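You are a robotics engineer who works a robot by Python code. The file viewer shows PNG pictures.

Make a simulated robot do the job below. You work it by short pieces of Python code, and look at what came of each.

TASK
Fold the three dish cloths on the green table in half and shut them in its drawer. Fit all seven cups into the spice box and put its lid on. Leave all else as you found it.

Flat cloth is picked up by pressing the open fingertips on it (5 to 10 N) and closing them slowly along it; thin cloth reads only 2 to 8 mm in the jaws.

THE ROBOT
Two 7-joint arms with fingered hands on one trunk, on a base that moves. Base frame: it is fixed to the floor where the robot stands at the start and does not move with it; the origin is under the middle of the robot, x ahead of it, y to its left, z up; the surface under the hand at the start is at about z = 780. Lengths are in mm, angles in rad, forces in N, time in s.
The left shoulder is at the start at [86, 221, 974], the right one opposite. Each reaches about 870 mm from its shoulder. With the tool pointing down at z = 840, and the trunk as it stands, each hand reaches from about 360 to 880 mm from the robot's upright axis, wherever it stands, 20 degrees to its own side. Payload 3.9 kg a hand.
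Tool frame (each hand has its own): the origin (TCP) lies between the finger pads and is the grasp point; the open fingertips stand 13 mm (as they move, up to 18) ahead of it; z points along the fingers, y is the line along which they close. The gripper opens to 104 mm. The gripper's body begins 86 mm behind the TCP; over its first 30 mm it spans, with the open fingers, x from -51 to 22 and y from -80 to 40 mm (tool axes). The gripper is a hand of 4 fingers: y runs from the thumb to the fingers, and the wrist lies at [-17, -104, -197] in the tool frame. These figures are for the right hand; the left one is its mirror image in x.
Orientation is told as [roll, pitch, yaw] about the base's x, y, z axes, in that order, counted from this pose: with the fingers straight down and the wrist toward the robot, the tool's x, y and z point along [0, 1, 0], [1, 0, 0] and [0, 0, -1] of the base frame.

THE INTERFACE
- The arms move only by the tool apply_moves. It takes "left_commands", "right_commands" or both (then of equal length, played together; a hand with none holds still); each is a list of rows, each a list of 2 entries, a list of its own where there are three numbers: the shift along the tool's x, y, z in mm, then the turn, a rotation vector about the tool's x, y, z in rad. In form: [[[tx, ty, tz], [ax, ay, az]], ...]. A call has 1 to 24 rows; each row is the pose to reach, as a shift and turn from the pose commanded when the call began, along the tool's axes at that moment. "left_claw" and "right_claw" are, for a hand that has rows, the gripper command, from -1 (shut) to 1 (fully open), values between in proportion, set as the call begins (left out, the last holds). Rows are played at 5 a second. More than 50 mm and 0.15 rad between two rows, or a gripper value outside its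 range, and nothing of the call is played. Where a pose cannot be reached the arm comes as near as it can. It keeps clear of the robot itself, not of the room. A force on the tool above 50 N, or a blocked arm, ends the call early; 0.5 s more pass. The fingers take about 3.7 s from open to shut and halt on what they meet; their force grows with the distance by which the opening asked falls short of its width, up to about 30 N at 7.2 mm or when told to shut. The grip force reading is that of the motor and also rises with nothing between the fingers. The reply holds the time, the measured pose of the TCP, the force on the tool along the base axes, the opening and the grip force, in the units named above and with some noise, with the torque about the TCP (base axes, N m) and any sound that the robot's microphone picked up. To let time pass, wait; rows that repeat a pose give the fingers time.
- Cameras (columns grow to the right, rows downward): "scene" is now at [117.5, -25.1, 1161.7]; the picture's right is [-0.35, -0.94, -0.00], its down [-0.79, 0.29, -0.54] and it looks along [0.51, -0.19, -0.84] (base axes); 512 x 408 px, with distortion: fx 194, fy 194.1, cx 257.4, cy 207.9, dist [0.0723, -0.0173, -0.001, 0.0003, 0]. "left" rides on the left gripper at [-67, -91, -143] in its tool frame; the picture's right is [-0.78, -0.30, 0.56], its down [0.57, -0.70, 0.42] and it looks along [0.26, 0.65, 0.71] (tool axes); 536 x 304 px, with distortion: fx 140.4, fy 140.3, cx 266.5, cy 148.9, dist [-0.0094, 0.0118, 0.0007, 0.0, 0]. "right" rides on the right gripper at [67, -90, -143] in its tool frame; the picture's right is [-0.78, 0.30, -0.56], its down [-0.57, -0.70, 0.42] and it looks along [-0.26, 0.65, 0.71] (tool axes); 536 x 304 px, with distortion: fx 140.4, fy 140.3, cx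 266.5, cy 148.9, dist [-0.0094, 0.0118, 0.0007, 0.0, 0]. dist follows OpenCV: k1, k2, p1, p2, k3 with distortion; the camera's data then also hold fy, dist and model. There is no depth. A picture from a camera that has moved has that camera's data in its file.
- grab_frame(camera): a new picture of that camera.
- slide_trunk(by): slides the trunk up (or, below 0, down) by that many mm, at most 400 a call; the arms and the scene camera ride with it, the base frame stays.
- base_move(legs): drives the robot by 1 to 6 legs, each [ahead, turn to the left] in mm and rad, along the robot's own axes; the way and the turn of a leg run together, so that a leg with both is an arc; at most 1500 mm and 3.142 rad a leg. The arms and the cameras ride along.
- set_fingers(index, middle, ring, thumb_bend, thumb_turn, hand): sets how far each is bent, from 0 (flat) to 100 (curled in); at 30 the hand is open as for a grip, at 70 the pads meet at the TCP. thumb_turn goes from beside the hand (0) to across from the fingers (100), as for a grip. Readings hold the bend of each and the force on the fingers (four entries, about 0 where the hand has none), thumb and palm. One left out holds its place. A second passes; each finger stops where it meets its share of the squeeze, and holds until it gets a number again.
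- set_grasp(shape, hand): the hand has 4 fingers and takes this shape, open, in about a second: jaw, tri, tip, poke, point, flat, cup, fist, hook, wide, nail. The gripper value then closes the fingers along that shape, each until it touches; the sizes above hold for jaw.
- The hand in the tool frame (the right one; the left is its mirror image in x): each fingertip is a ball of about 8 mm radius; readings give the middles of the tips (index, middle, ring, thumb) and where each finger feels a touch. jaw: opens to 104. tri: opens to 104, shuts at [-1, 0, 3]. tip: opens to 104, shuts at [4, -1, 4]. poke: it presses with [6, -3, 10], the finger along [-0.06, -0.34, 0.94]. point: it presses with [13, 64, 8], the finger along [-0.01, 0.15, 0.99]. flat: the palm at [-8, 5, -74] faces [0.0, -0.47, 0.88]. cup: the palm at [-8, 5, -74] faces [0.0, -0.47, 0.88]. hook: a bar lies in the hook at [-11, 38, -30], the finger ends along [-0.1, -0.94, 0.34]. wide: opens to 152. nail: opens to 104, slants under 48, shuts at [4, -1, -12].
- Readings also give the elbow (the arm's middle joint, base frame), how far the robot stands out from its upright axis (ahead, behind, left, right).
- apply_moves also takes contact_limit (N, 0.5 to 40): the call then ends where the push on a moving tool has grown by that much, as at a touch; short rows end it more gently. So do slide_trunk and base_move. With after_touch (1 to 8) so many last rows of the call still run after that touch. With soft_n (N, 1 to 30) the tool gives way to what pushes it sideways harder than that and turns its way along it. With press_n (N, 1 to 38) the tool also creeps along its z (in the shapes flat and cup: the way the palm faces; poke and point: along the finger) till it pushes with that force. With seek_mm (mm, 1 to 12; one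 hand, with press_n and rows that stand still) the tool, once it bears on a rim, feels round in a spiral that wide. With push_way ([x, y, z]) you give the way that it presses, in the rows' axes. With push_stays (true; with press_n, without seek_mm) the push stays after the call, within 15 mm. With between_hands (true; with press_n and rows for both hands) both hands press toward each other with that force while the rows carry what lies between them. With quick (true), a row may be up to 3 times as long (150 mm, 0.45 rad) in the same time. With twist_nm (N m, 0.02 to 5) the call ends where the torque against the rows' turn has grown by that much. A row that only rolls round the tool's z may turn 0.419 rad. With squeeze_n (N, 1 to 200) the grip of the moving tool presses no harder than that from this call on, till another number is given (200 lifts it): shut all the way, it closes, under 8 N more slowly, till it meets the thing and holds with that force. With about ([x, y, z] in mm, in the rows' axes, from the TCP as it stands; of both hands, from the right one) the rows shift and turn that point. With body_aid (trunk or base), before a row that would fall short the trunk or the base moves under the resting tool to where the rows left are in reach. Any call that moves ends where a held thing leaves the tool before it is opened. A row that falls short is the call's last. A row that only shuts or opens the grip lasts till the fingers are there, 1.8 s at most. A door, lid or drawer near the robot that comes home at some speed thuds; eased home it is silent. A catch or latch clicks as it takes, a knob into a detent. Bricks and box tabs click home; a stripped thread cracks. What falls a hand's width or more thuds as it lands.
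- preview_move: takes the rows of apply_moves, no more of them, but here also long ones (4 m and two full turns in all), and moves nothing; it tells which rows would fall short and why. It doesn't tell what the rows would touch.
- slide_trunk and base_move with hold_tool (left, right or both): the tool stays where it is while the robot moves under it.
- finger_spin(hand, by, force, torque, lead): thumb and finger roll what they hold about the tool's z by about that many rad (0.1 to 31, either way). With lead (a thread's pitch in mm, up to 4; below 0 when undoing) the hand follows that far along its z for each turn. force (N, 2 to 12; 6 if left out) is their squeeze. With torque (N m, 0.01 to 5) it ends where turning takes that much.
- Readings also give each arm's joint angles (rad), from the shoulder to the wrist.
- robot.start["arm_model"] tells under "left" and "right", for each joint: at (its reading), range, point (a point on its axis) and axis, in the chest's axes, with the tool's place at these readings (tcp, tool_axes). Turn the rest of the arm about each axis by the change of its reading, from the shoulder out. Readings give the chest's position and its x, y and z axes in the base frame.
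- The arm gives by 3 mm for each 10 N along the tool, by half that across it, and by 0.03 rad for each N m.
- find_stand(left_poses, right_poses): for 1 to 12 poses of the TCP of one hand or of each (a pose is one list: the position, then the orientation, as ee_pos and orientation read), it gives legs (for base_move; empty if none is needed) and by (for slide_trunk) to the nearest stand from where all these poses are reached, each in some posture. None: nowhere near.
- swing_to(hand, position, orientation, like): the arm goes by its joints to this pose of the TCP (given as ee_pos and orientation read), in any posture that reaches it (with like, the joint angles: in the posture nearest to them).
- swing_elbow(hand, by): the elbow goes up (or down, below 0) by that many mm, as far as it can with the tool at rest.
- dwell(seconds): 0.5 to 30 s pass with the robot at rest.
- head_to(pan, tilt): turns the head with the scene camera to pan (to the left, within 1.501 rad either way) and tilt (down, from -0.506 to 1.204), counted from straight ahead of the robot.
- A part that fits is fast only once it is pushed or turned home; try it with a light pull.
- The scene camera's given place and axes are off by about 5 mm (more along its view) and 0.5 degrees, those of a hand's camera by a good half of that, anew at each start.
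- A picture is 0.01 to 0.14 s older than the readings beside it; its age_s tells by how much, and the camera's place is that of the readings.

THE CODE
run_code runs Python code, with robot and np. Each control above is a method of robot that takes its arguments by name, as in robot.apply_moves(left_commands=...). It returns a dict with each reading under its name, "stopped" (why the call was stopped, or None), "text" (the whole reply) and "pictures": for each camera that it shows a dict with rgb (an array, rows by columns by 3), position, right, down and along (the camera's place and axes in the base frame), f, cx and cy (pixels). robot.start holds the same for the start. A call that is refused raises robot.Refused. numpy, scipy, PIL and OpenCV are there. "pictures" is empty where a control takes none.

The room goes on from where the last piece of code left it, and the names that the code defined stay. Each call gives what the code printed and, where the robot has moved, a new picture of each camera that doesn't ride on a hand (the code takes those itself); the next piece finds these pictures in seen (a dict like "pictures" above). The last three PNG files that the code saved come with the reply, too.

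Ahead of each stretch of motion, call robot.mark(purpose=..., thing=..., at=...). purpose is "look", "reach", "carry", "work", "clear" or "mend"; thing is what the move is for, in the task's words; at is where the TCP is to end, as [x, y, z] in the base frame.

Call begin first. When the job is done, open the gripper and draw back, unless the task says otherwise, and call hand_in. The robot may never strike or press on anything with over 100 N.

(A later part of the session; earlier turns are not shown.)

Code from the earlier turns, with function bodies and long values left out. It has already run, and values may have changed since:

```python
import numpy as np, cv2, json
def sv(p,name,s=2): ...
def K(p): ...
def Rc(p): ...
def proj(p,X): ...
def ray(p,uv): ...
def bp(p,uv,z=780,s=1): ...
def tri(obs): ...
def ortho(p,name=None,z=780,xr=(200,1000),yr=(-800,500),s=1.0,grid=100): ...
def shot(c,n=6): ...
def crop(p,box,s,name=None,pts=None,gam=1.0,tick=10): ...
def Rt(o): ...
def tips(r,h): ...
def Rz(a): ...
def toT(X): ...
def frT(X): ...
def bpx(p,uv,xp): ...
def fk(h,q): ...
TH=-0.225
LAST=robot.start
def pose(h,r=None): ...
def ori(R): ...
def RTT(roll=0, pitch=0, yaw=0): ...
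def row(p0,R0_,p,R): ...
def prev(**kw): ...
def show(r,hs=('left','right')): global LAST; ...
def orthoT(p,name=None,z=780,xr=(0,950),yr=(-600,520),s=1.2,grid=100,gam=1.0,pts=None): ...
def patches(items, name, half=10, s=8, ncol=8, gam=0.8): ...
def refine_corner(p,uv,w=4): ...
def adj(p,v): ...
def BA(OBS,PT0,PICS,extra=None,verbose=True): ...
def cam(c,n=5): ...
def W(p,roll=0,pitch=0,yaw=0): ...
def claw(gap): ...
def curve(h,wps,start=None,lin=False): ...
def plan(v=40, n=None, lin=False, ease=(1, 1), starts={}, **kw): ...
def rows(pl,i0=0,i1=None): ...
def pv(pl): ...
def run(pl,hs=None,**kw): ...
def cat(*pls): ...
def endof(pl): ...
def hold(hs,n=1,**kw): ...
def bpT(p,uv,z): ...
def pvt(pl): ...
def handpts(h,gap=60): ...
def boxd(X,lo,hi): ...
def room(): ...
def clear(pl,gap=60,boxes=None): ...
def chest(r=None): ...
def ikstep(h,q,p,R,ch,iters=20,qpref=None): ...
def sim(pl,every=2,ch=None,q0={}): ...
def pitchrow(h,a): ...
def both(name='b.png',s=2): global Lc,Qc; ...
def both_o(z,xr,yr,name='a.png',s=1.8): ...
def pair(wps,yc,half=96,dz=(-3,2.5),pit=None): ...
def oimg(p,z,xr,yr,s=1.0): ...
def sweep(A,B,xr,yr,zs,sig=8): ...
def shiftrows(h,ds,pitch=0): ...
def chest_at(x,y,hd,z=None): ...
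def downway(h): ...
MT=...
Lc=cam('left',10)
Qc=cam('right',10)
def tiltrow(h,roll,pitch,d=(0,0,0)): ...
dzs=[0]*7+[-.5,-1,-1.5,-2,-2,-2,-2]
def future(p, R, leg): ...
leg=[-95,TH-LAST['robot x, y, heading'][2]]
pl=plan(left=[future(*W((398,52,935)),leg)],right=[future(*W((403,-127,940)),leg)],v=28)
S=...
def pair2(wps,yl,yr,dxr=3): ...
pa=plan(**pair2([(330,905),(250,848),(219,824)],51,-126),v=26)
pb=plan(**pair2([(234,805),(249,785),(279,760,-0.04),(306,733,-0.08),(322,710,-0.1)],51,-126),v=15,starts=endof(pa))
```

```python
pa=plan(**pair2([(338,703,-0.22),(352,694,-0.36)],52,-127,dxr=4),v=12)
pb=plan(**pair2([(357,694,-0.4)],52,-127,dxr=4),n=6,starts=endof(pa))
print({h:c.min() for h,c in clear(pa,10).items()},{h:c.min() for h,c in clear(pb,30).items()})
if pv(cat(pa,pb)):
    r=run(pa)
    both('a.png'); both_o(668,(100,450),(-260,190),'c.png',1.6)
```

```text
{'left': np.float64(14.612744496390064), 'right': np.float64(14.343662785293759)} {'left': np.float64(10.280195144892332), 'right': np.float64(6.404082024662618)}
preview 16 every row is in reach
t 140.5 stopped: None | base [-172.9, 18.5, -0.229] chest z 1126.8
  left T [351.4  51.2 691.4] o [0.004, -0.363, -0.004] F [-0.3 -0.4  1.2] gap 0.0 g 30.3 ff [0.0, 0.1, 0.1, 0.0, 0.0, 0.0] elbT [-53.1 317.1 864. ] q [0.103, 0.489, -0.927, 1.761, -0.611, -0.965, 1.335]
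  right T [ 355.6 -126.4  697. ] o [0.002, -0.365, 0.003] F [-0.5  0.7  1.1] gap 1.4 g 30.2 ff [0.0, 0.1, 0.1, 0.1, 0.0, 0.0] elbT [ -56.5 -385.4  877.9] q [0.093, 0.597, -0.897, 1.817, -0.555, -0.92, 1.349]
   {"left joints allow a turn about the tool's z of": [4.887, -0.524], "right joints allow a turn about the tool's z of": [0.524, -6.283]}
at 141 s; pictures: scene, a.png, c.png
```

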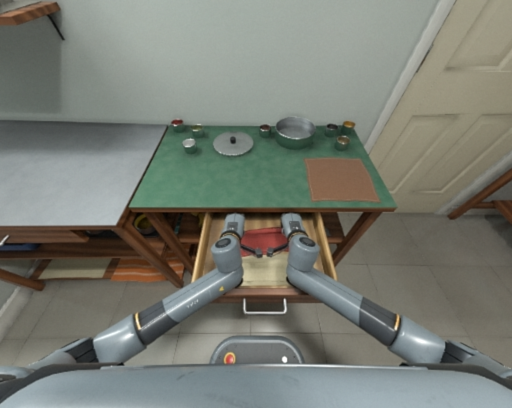

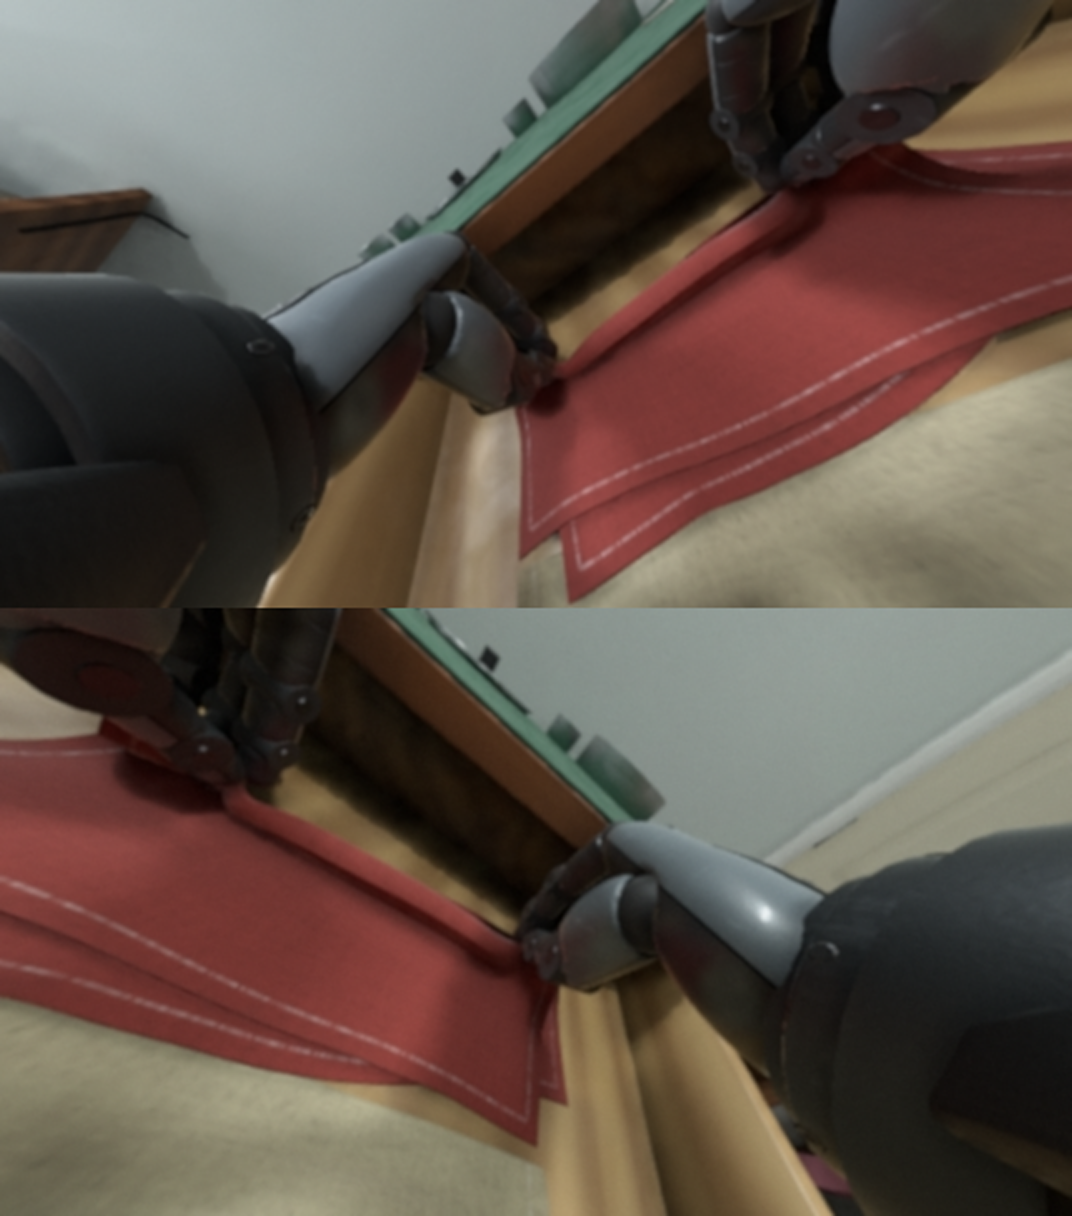

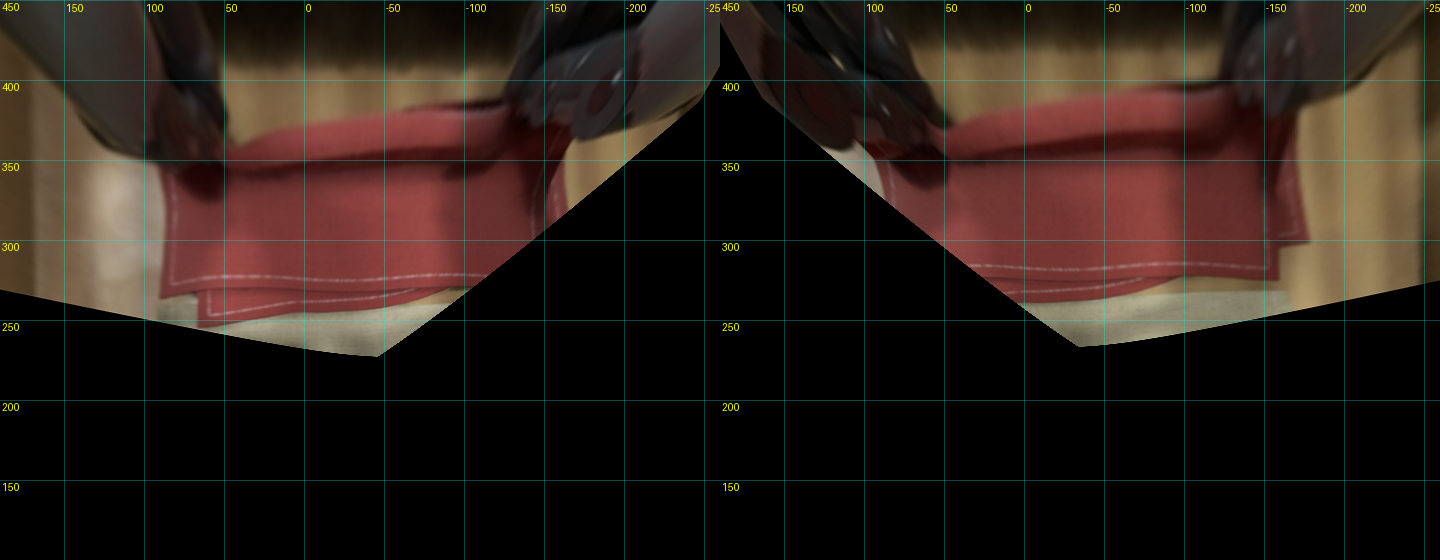

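```python
robot.mark(purpose='clear',thing='red dish cloth',at=frT([320,-127,800]).tolist())
pb=plan(**pair2([(356,695,-0.4)],52,-127,dxr=3),n=6)
r=run(pb,left_claw=claw(26),right_claw=claw(26))
pc=plan(**pair2([(350,722,-0.4),(328,770,-0.3),(320,815,-0.15)],55,-130,dxr=0),v=25)
print({h:c.min() for h,c in clear(pc,30).items()})
r=run(pc)
both('a.png'); both_o(666,(100,450),(-260,190),'c.png',1.6)
```

```text
t 142.1 stopped: None | base [-172.9, 18.5, -0.229] chest z 1126.8
  left T [355.8  52.6 691.3] o [-0.005, -0.398, 0.005] F [-1.9 -0.2 -1.8] gap 25.6 g 0.1 ff [0.0, 2.9, 0.0, 0.1, 0.2, 0.1] elbT [-55.  316.8 862.9] q [0.096, 0.485, -0.92, 1.738, -0.667, -0.934, 1.381]
  right T [ 358.5 -127.7  696.7] o [0.004, -0.396, 0.002] F [-3.2 -0.1 -1.2] gap 25.7 g 0.0 ff [0.1, 3.6, 0.0, 0.0, 0.1, 0.0] elbT [ -58.8 -383.9  877. ] q [0.084, 0.593, -0.892, 1.798, -0.609, -0.895, 1.384]
   {"left joints allow a turn about the tool's z of": [4.887, -0.524], "right joints allow a turn about the tool's z of": [0.524, -6.283]}
{'left': np.float64(4.009211781417477), 'right': np.float64(2.6072607230040052)}
t 144.2 stopped: None | base [-172.9, 18.5, -0.229] chest z 1127.3
  left T [319.8  55.  812.8] o [0.002, -0.152, -0.001] F [-0.   0.2  0.5] gap 26.3 g 0.0 ff [0.0, 0.0, 0.1, 0.0, 0.1, 0.0] elbT [-22.4 322.  873.1] q [0.195, 0.506, -0.82, 2.185, -0.173, -1.459, 0.991]
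  right T [ 320.3 -129.1  818.4] o [-0.002, -0.152, -0.002] F [0.4 0.1 0.4] gap 26.5 g 0.0 ff [0.0, 0.1, 0.1, 0.0, 0.1, 0.0] elbT [ -26.9 -398.1  893. ] q [0.185, 0.648, -0.778, 2.253, -0.08, -1.422, 1.021]
   {"left joints allow a turn about the tool's z of": [4.712, -0.349], "right joints allow a turn about the tool's z of": [0.349, -4.538]}
at 144 s; pictures: scene, a.png, c.png
```

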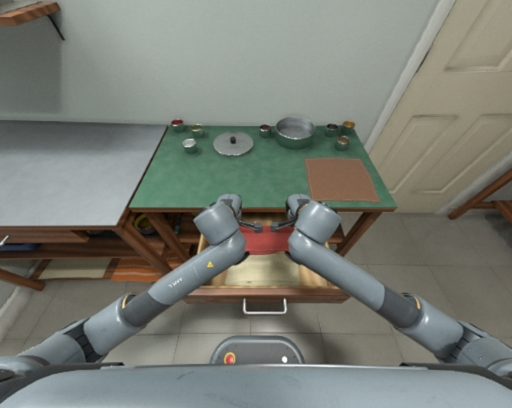

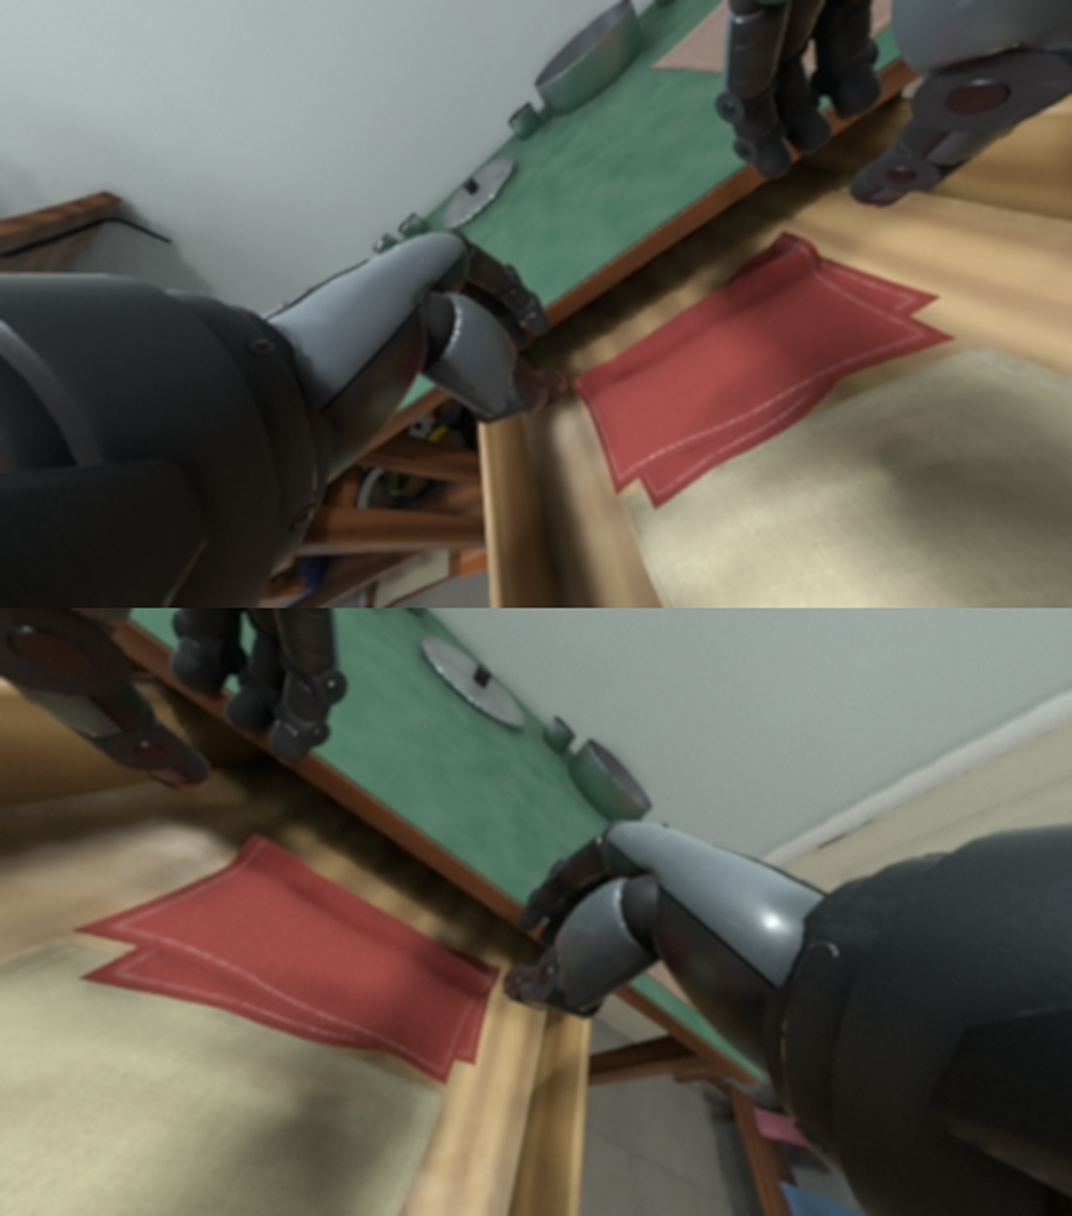

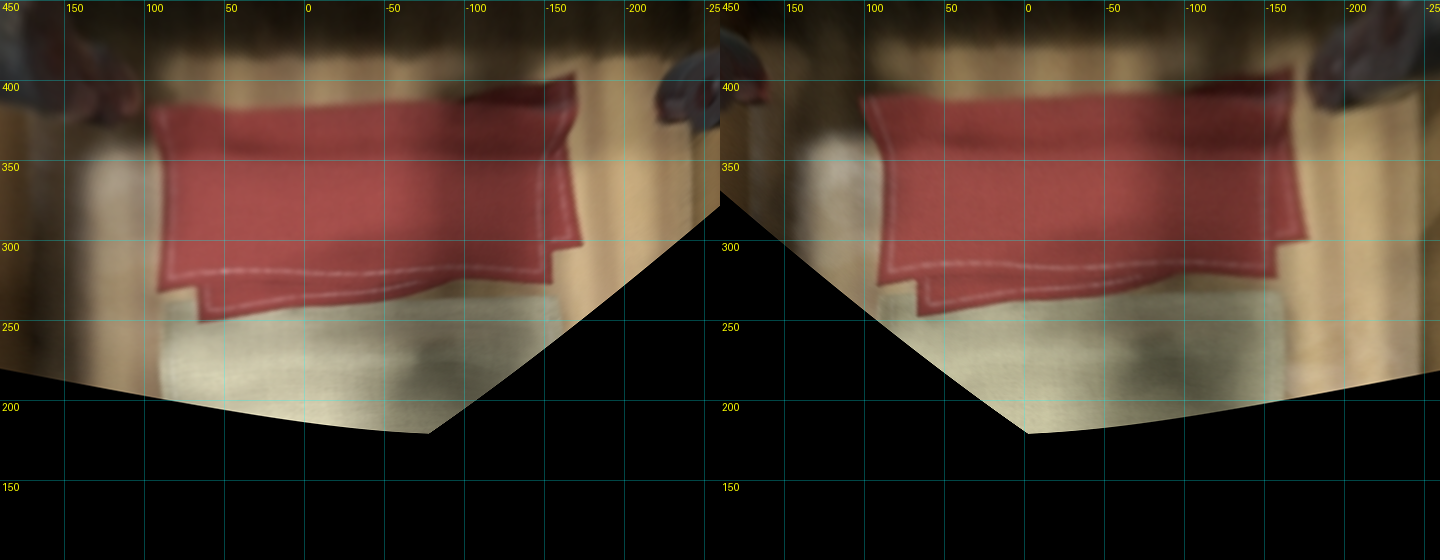

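```python
LRd,QRd=Lc,Qc
leg=[110,-0.33]
robot.mark(purpose='reach',thing='brown dish cloth',at=frT([541,-433,796]).tolist())
tl=future(*W((535,-253,850),0,0,0),leg);tr=future(*W((535,-433,855),0,0,0),leg)
print(toT(tl[0]),toT(tr[0]))
pl=plan(left=[W((350,55,850),0,-0.1,0.08),tl],right=[W((370,-127,855),0,-0.1,0.08),tr],v=40)
print({h:c.min() for h,c in clear(pl,62).items()})
if pv(pl):
    r=run(pl,left_claw=claw(62),right_claw=claw(62))
    r=show(robot.base_move(legs=[leg]))
    both('a.png'); both_o(783,(350,750),(-540,-140),'b.png')
```

```text
[464.1 -28.7 850. ] [ 522.4 -199.   855. ]
{'left': np.float64(40.52163766425791), 'right': np.float64(43.55622065335669)}
preview 8 every row is in reach
t 146.2 stopped: None | base [-172.9, 18.5, -0.229] chest z 1127.3
  left T [464.6 -29.5 850.4] o [-0.0, -0.002, 0.332] F [-0.3 -0.1  0.2] gap 61.4 g 0.0 ff [0.0, 0.0, 0.0, 0.0, 0.0, 0.1] elbT [141.1 207.9 954.1] q [0.852, 0.215, -0.846, 1.464, 0.159, -1.655, 1.304]
  right T [ 522.3 -199.8  855. ] o [0.004, -0.002, 0.332] F [-0.4 -0.2  0.1] gap 61.4 g 0.0 ff [0.1, 0.1, 0.1, 0.1, 0.1, 0.1] elbT [ 111.7 -380.7  975. ] q [0.719, 0.656, -0.553, 1.539, 0.74, -1.196, 0.321]
   {"left joints allow a turn about the tool's z of": [2.443, -0.524], "right joints allow a turn about the tool's z of": [0.175, -1.222]}
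t 148.2 stopped: None | base [-72.0, -19.3, -0.552] chest z 1127.3
  left T [ 536.  -251.7  850.3] o [-0.002, -0.004, 0.002] F [-0.3  0.   0.2] gap 61.4 g 0.2 ff [0.1, 0.0, 0.0, 0.0, 0.0, 0.0] elbT [306.6  76.4 953.9] q [0.848, 0.215, -0.846, 1.468, 0.155, -1.653, 1.302]
  right T [ 536.  -432.1  855.1] o [0.004, -0.004, 0.001] F [-0.1  0.2  0.1] gap 61.4 g 0.1 ff [0.0, 0.0, 0.1, 0.0, 0.0, 0.0] elbT [  89.2 -471.1  974.9] q [0.717, 0.656, -0.553, 1.541, 0.737, -1.194, 0.323]
at 148 s; pictures: scene, a.png, b.png
```

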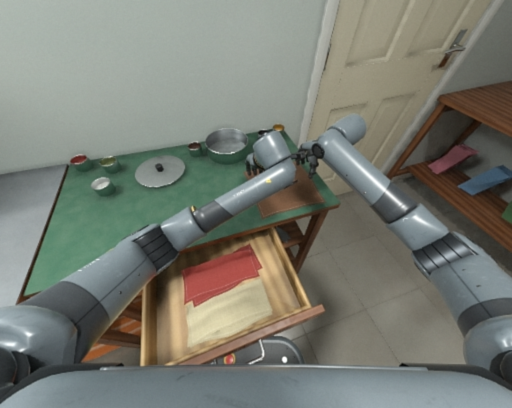

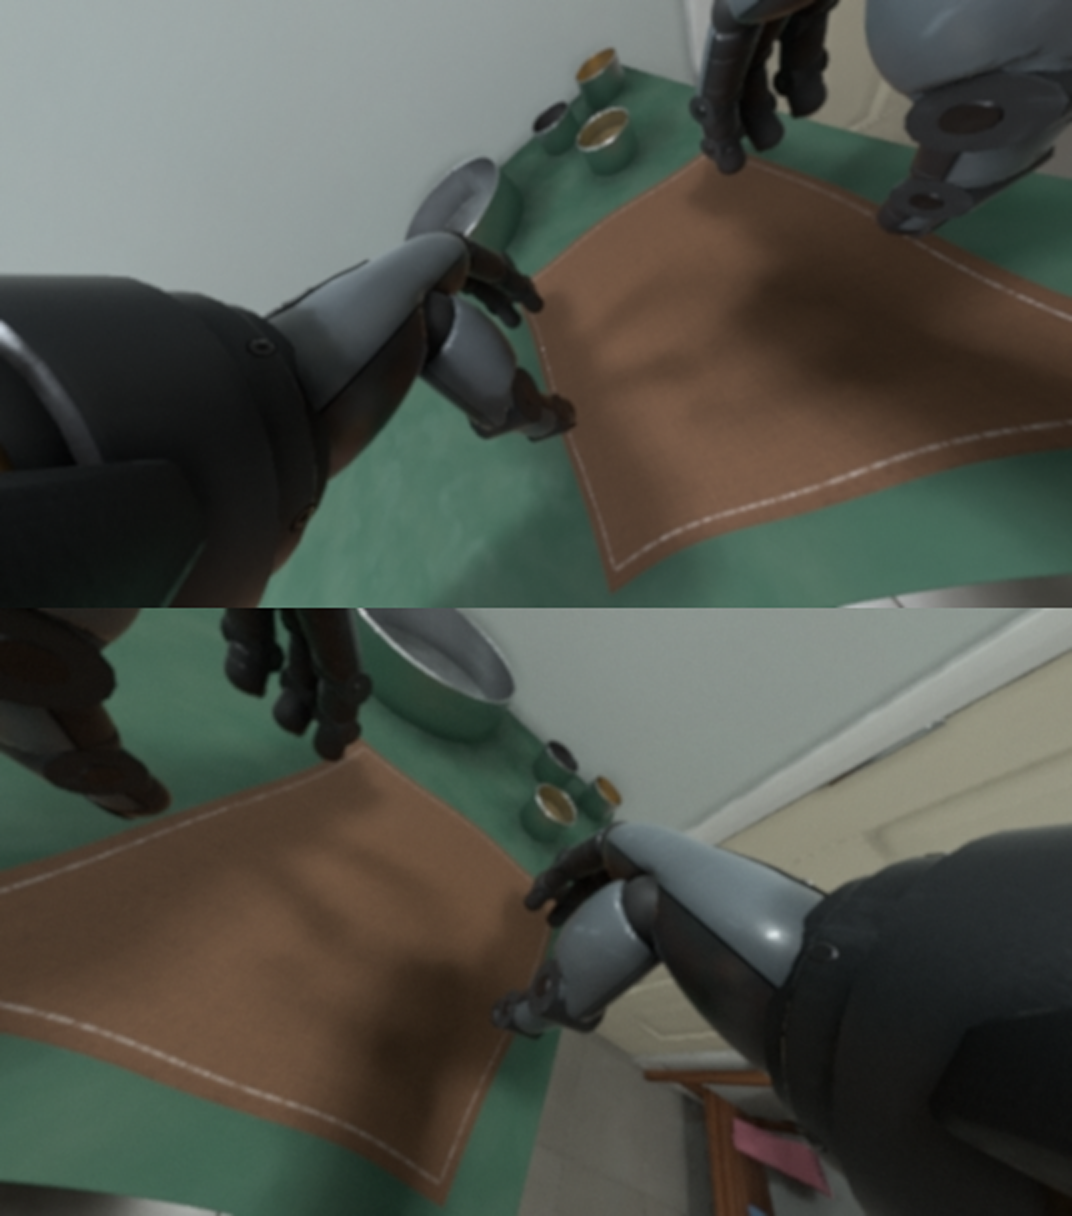

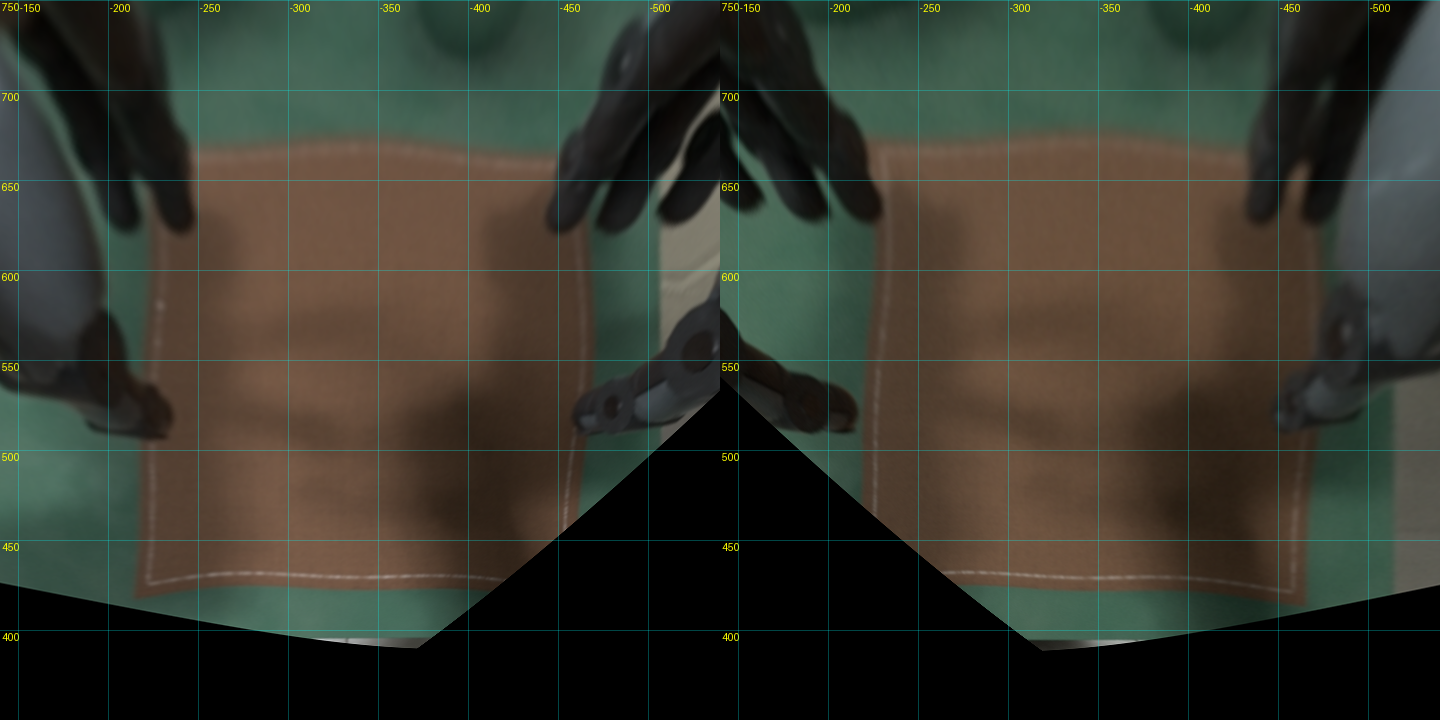

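```python
pl=plan(left=[W((546,-250,799),0.01,-0.003,0)],right=[W((541,-441,803),0,-0.008,0)],v=20)
r=run(pl)
r=hold(['left','right'],8,press_n=7)
print(MT(r),r['left_fingertips'],r['right_fingertips'])
both('a.png'); both_o(783,(350,750),(-540,-140),'b.png')
```

```text
t 149.7 stopped: None | base [-72.0, -19.3, -0.552] chest z 1127.3
  left T [ 546.6 -251.   798.9] o [0.009, -0.004, 0.002] F [-0.3 -0.1  0.5] gap 61.4 g 0.0 ff [0.1, 0.1, 0.0, 0.0, 0.1, 0.0] elbT [298.1  77.7 944.2] q [0.812, 0.202, -0.89, 1.36, 0.124, -1.532, 1.323]
  right T [ 541.  -441.7  801.8] o [0.002, -0.009, 0.002] F [-0.9  0.3  0. ] gap 61.4 g 0.1 ff [0.1, 0.1, 0.1, 0.0, 0.0, 0.1] elbT [  86.1 -461.4  961. ] q [0.682, 0.618, -0.586, 1.436, 0.703, -1.072, 0.281]
   {"left joints allow a turn about the tool's z of": [2.269, -0.698], "right joints allow a turn about the tool's z of": [0.175, -1.047]}
t 151.8 stopped: None | base [-72.0, -19.3, -0.552] chest z 1127.4
  left T [ 546.4 -250.4  790.8] o [0.009, -0.01, 0.002] F [0.4 0.7 9.1] gap 63.4 g 0.1 ff [0.0, 0.0, 0.0, 0.0, 0.1, 0.1] elbT [296.2  77.1 941.9] q [0.805, 0.197, -0.899, 1.337, 0.112, -1.51, 1.332]
  right T [ 541.3 -441.9  797.6] o [-0.003, -0.015, 0.001] F [-0.4 -0.4  6.5] gap 61.6 g 0.0 ff [0.1, 0.0, 0.0, 0.1, 0.0, 0.0] elbT [  85.5 -459.4  958.9] q [0.677, 0.611, -0.592, 1.422, 0.693, -1.052, 0.279]
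   {"left joints allow a turn about the tool's z of": [2.094, -0.698], "right joints allow a turn about the tool's z of": [0.349, -1.047]}
{'left': [0.1, 0.03, 0.08], 'right': [-0.07, -0.08, -0.03]} [[-9.5, 38.4, 4.2], [11.0, 39.1, 4.5], [34.1, 38.6, -1.1], [-0.2, -41.0, 2.8]] [[9.6, 39.2, 4.5], [-11.2, 39.5, 4.5], [-32.6, 39.0, 0.9], [0.2, -40.6, 3.0]]
at 152 s; pictures: scene, a.png, b.png
```

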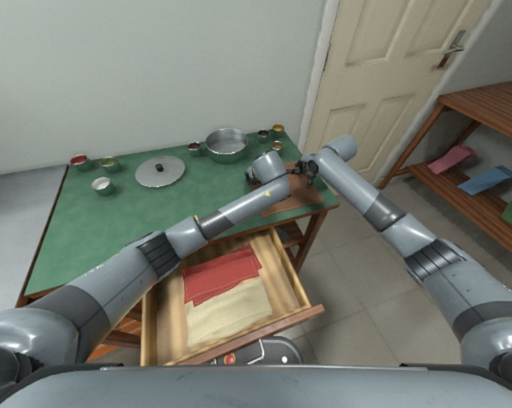

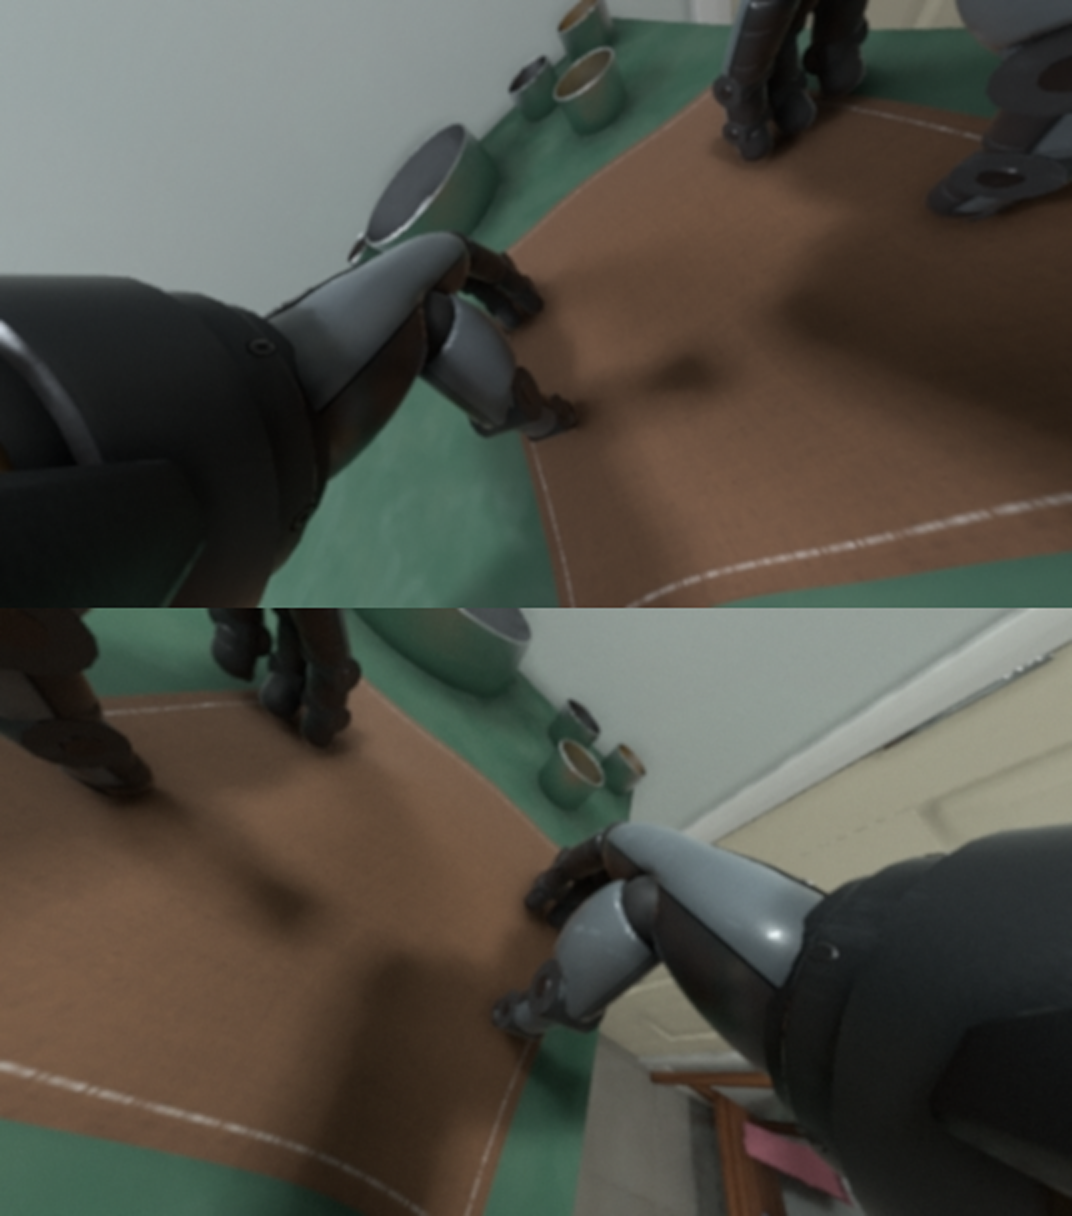

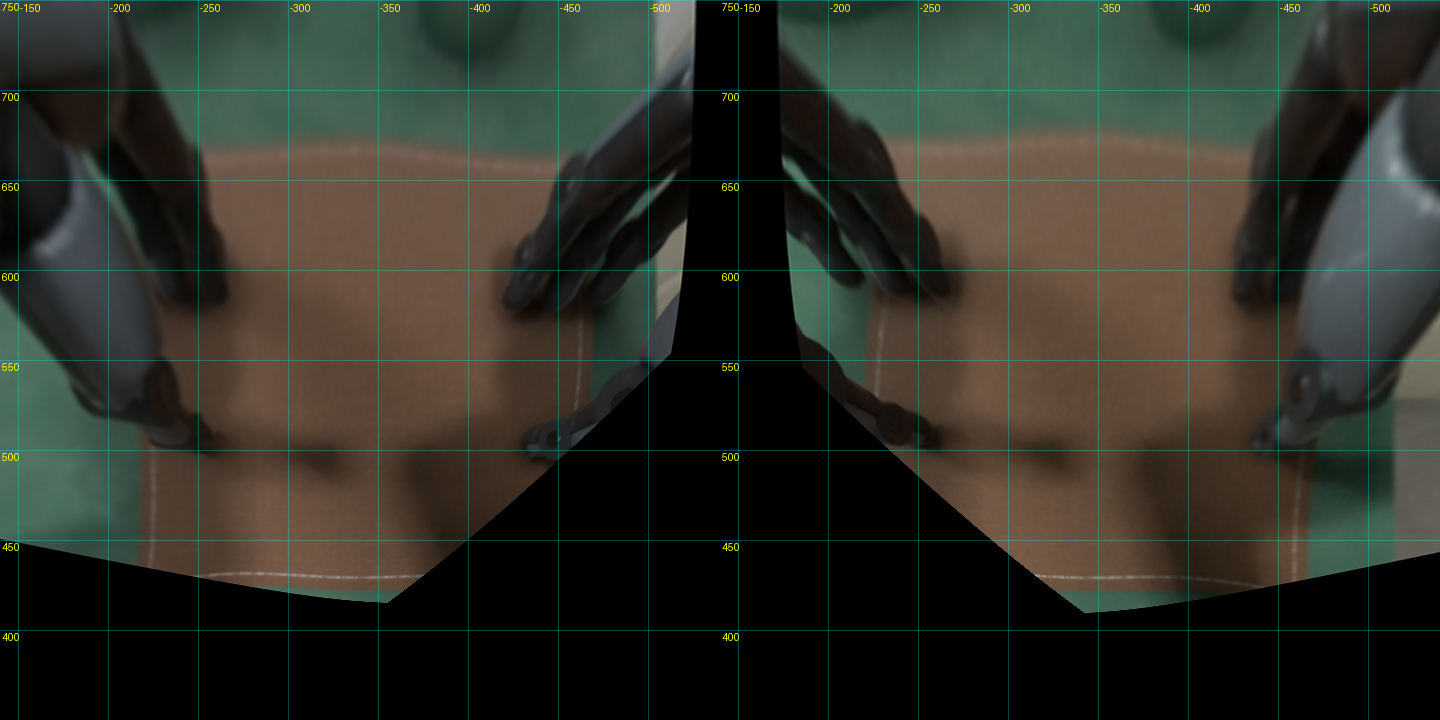

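```python
robot.mark(purpose='work',thing='brown dish cloth',at=frT([541,-441,796]).tolist())
r=show(robot.apply_moves(left_commands=[tiltrow('left',0.012,0.002,(0,0,z)) for z in dzs],right_commands=[tiltrow('right',-0.012,-0.001,(0,0,z)) for z in dzs],press_n=7,left_claw=-1,right_claw=-1))
print(MT(r),r['left_fingertips'],r['right_fingertips'])
both('a.png'); both_o(783,(350,750),(-540,-140),'b.png')
```

```text
t 154.8 stopped: stopped in row 13 (right hand): the held thing left the tool; the commanded pose is now the measured one | base [-72.0, -19.3, -0.552] chest z 1127.4
  left T [ 546.6 -251.2  789.8] o [0.017, -0.009, 0.003] F [-0.4 -0.5  0.4] gap 20.2 g 29.4 ff [0.1, 0.0, 0.0, 0.0, 0.0, 0.0] elbT [296.5  76.  942.1] q [0.806, 0.194, -0.901, 1.335, 0.11, -1.517, 1.33]
  right T [ 542.3 -440.4  795.7] o [-0.012, -0.019, 0.002] F [0.1 1.2 3.5] gap 17.6 g 30.0 ff [0.0, 0.1, 0.0, 0.0, 0.0, 0.0] elbT [  84.7 -459.6  958. ] q [0.674, 0.611, -0.597, 1.431, 0.677, -1.049, 0.286]
   {"left joints allow a turn about the tool's z of": [2.269, -0.524], "right joints allow a turn about the tool's z of": [0.175, -1.047], 'stopped in row 13 (right hand)': 'the held thing left the tool; the commanded pose is now the measured one'}
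{'left': [0.04, -0.03, 0.05], 'right': [-0.04, 0.0, -0.01]} [[-7.6, 13.4, 1.5], [10.3, 17.2, 0.9], [31.3, 17.6, -0.4], [-1.6, -1.2, -2.9]] [[7.5, 10.4, 0.7], [-10.6, 17.0, 0.5], [-30.6, 16.7, 0.3], [1.1, 4.1, -4.2]]
at 155 s; pictures: scene, a.png, b.png
```

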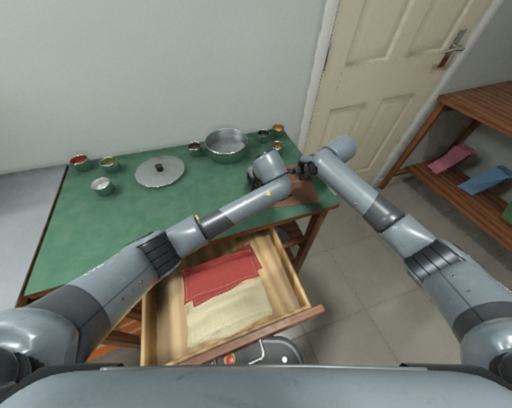

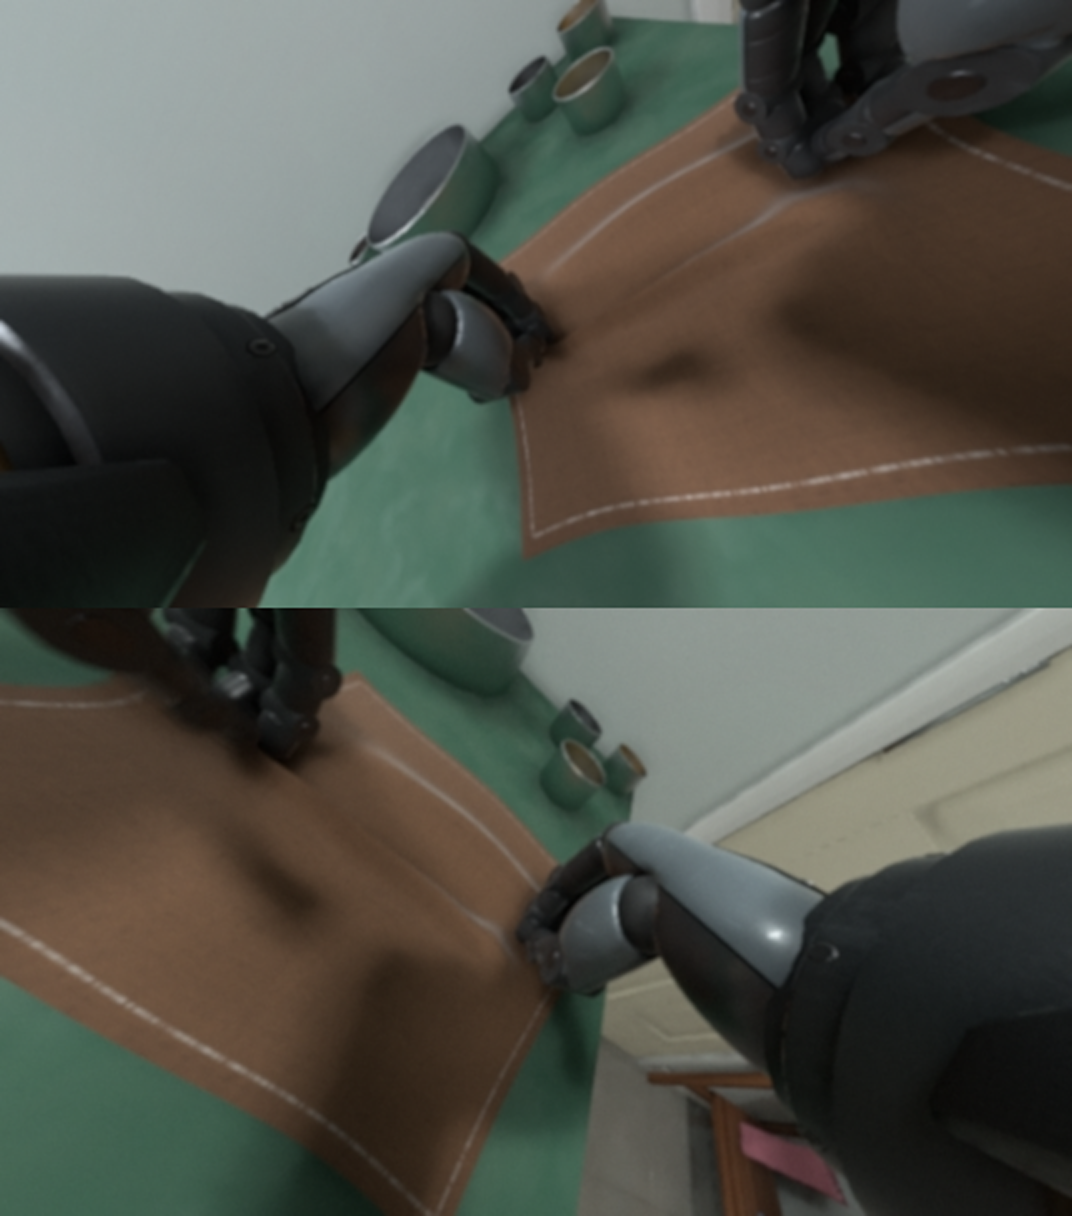

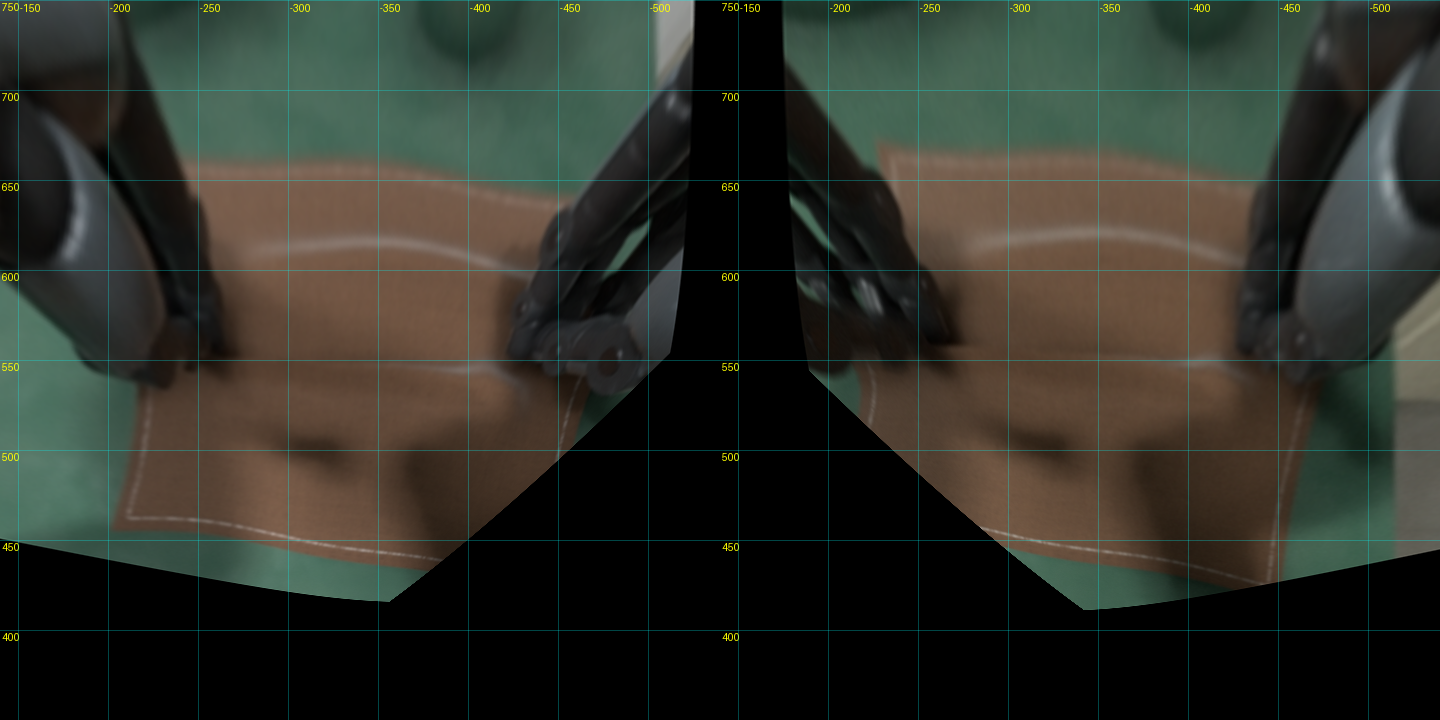

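```python
robot.mark(purpose='work',thing='brown dish cloth (fold)',at=frT([535,-440,920]).tolist())
pl=plan(left=[W((546,-251,815),0.01,-0.005,0)],right=[W((542,-440,821),-0.005,-0.015,0)],n=5)
r=run(pl)
print(r['left_fingertips'],r['right_fingertips'])
both('a.png'); both_o(783,(350,750),(-540,-140),'b.png')
```

```text
t 156.7 stopped: stopped in row 5 (left hand): the held thing left the tool; the commanded pose is now the measured one | base [-72.0, -19.3, -0.552] chest z 1127.9
  left T [ 545.5 -251.5  812.9] o [0.009, -0.007, 0.004] F [-0.5 -0.1  0.1] gap 0.0 g 0.0 ff [0.0, 0.1, 0.0, 0.0, 0.1, 0.1] elbT [308.4  81.9 953.8] q [0.85, 0.239, -0.922, 1.395, 0.18, -1.559, 1.354]
  right T [ 541.9 -441.1  817.3] o [-0.002, -0.01, 0.002] F [-0.2  0.3 -0.1] gap 6.7 g 30.2 ff [0.0, 0.0, 0.0, 0.0, 0.0, 0.1] elbT [  87.7 -464.1  964.9] q [0.695, 0.627, -0.576, 1.457, 0.709, -1.1, 0.286]
   {"left joints allow a turn about the tool's z of": [2.269, -0.698], "right joints allow a turn about the tool's z of": [0.175, -1.047], 'stopped in row 5 (left hand)': 'the held thing left the tool; the commanded pose is now the measured one'}
[[-7.2, 7.6, 4.7], [10.7, 11.5, 4.7], [30.0, 2.1, 1.2], [1.9, 2.2, -0.5]] [[7.5, 8.6, 2.2], [-12.1, 14.5, 2.3], [-30.3, 8.7, -0.2], [-3.0, 6.4, -4.0]]
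at 157 s; pictures: scene, a.png, b.png
```

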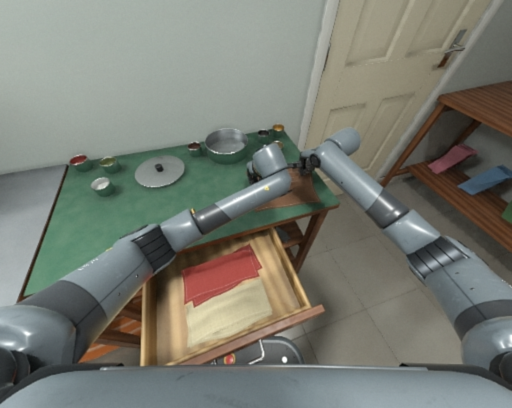

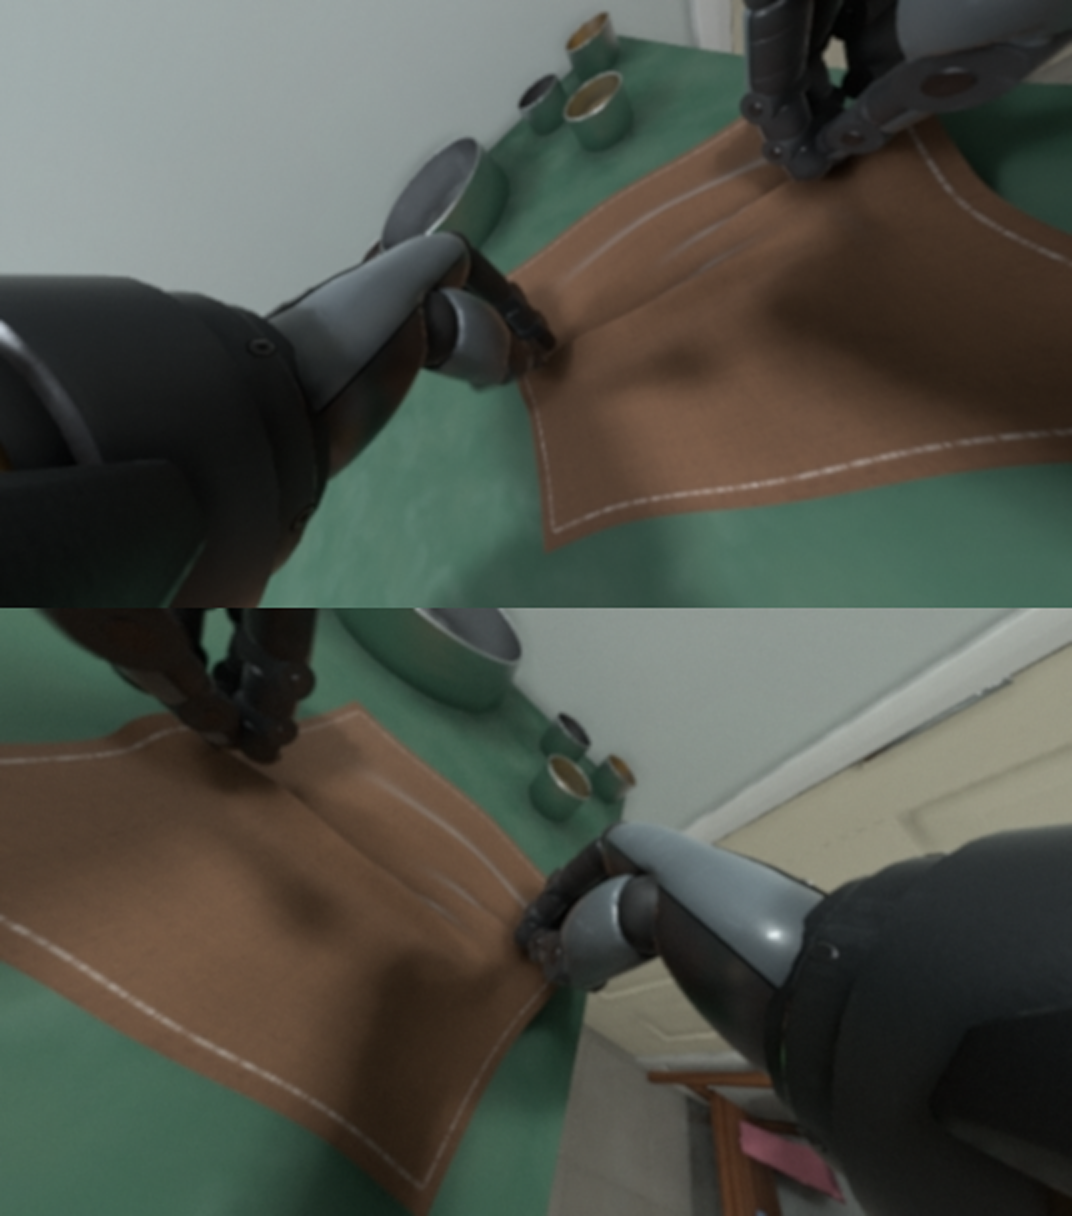

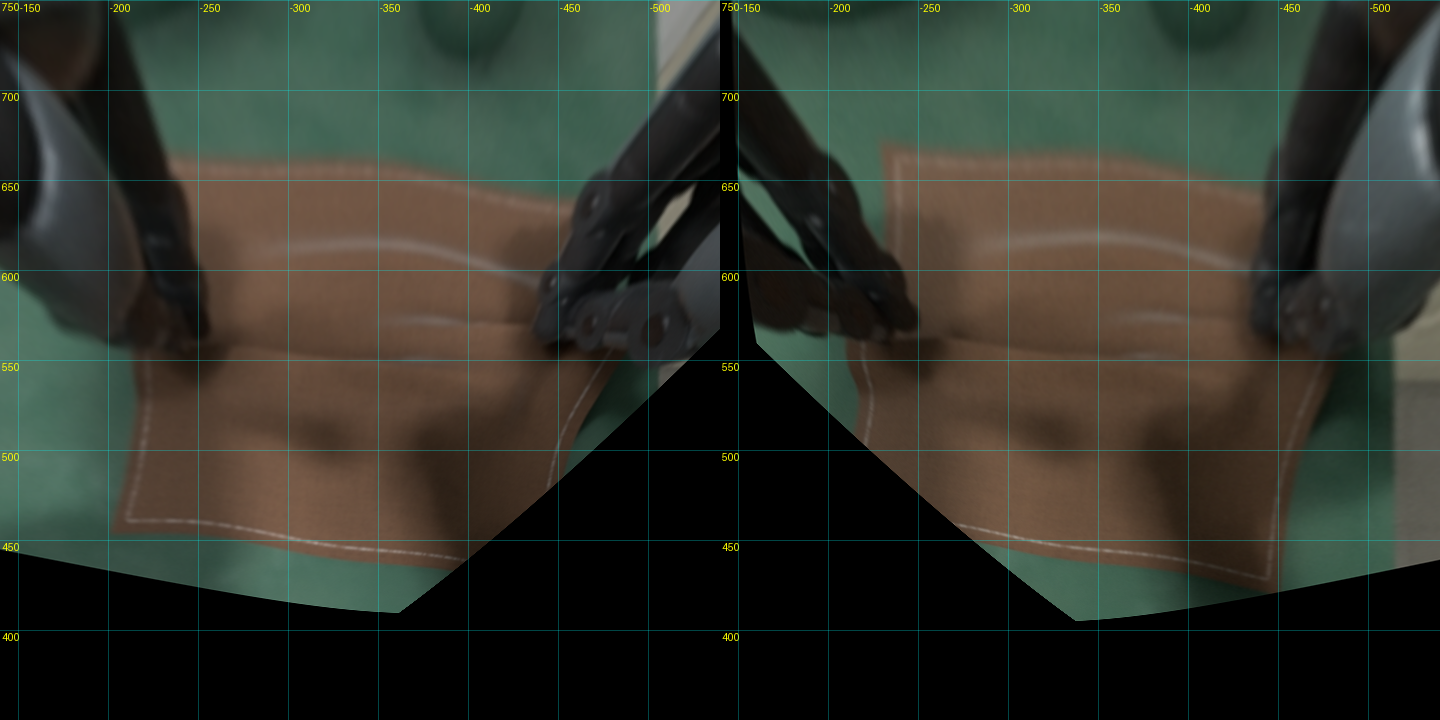

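```python
robot.mark(purpose='mend',thing='brown dish cloth (left pinch)',at=frT([555,-251,797]).tolist())
pl=plan(left=[W((550,-249,850),0.005,-0.003,0)],right=[W((543,-440,870),0,0,0)],n=7)
r=run(pl,left_claw=claw(62))
print(r['right_fingertips'])
both('a.png'); both_o(783,(350,750),(-540,-140),'b.png')
```

```text
t 159.2 stopped: None | base [-72.0, -19.3, -0.552] chest z 1128.0
  left T [ 550.1 -249.   849.8] o [0.009, -0.007, 0.004] F [-0.2 -0.3  0.2] gap 64.1 g 0.1 ff [0.0, 0.0, 0.0, 0.0, 0.0, 0.1] elbT [316.2  79.7 964.1] q [0.887, 0.248, -0.871, 1.438, 0.204, -1.627, 1.314]
  right T [ 543.  -440.2  870.1] o [0.002, -0.004, 0.0] F [-0.4 -0.1 -0.2] gap 5.0 g 29.7 ff [0.0, 0.0, 0.1, 0.1, 0.0, 0.0] elbT [  96.6 -471.2  983. ] q [0.754, 0.653, -0.536, 1.511, 0.756, -1.215, 0.3]
   {"left joints allow a turn about the tool's z of": [2.269, -0.698], "right joints allow a turn about the tool's z of": [0.349, -1.222]}
[[5.9, 7.7, 3.3], [-11.0, 14.6, 2.9], [-29.8, 8.2, -0.3], [-1.8, 7.4, -3.1]]
at 160 s; pictures: scene, a.png, b.png
```

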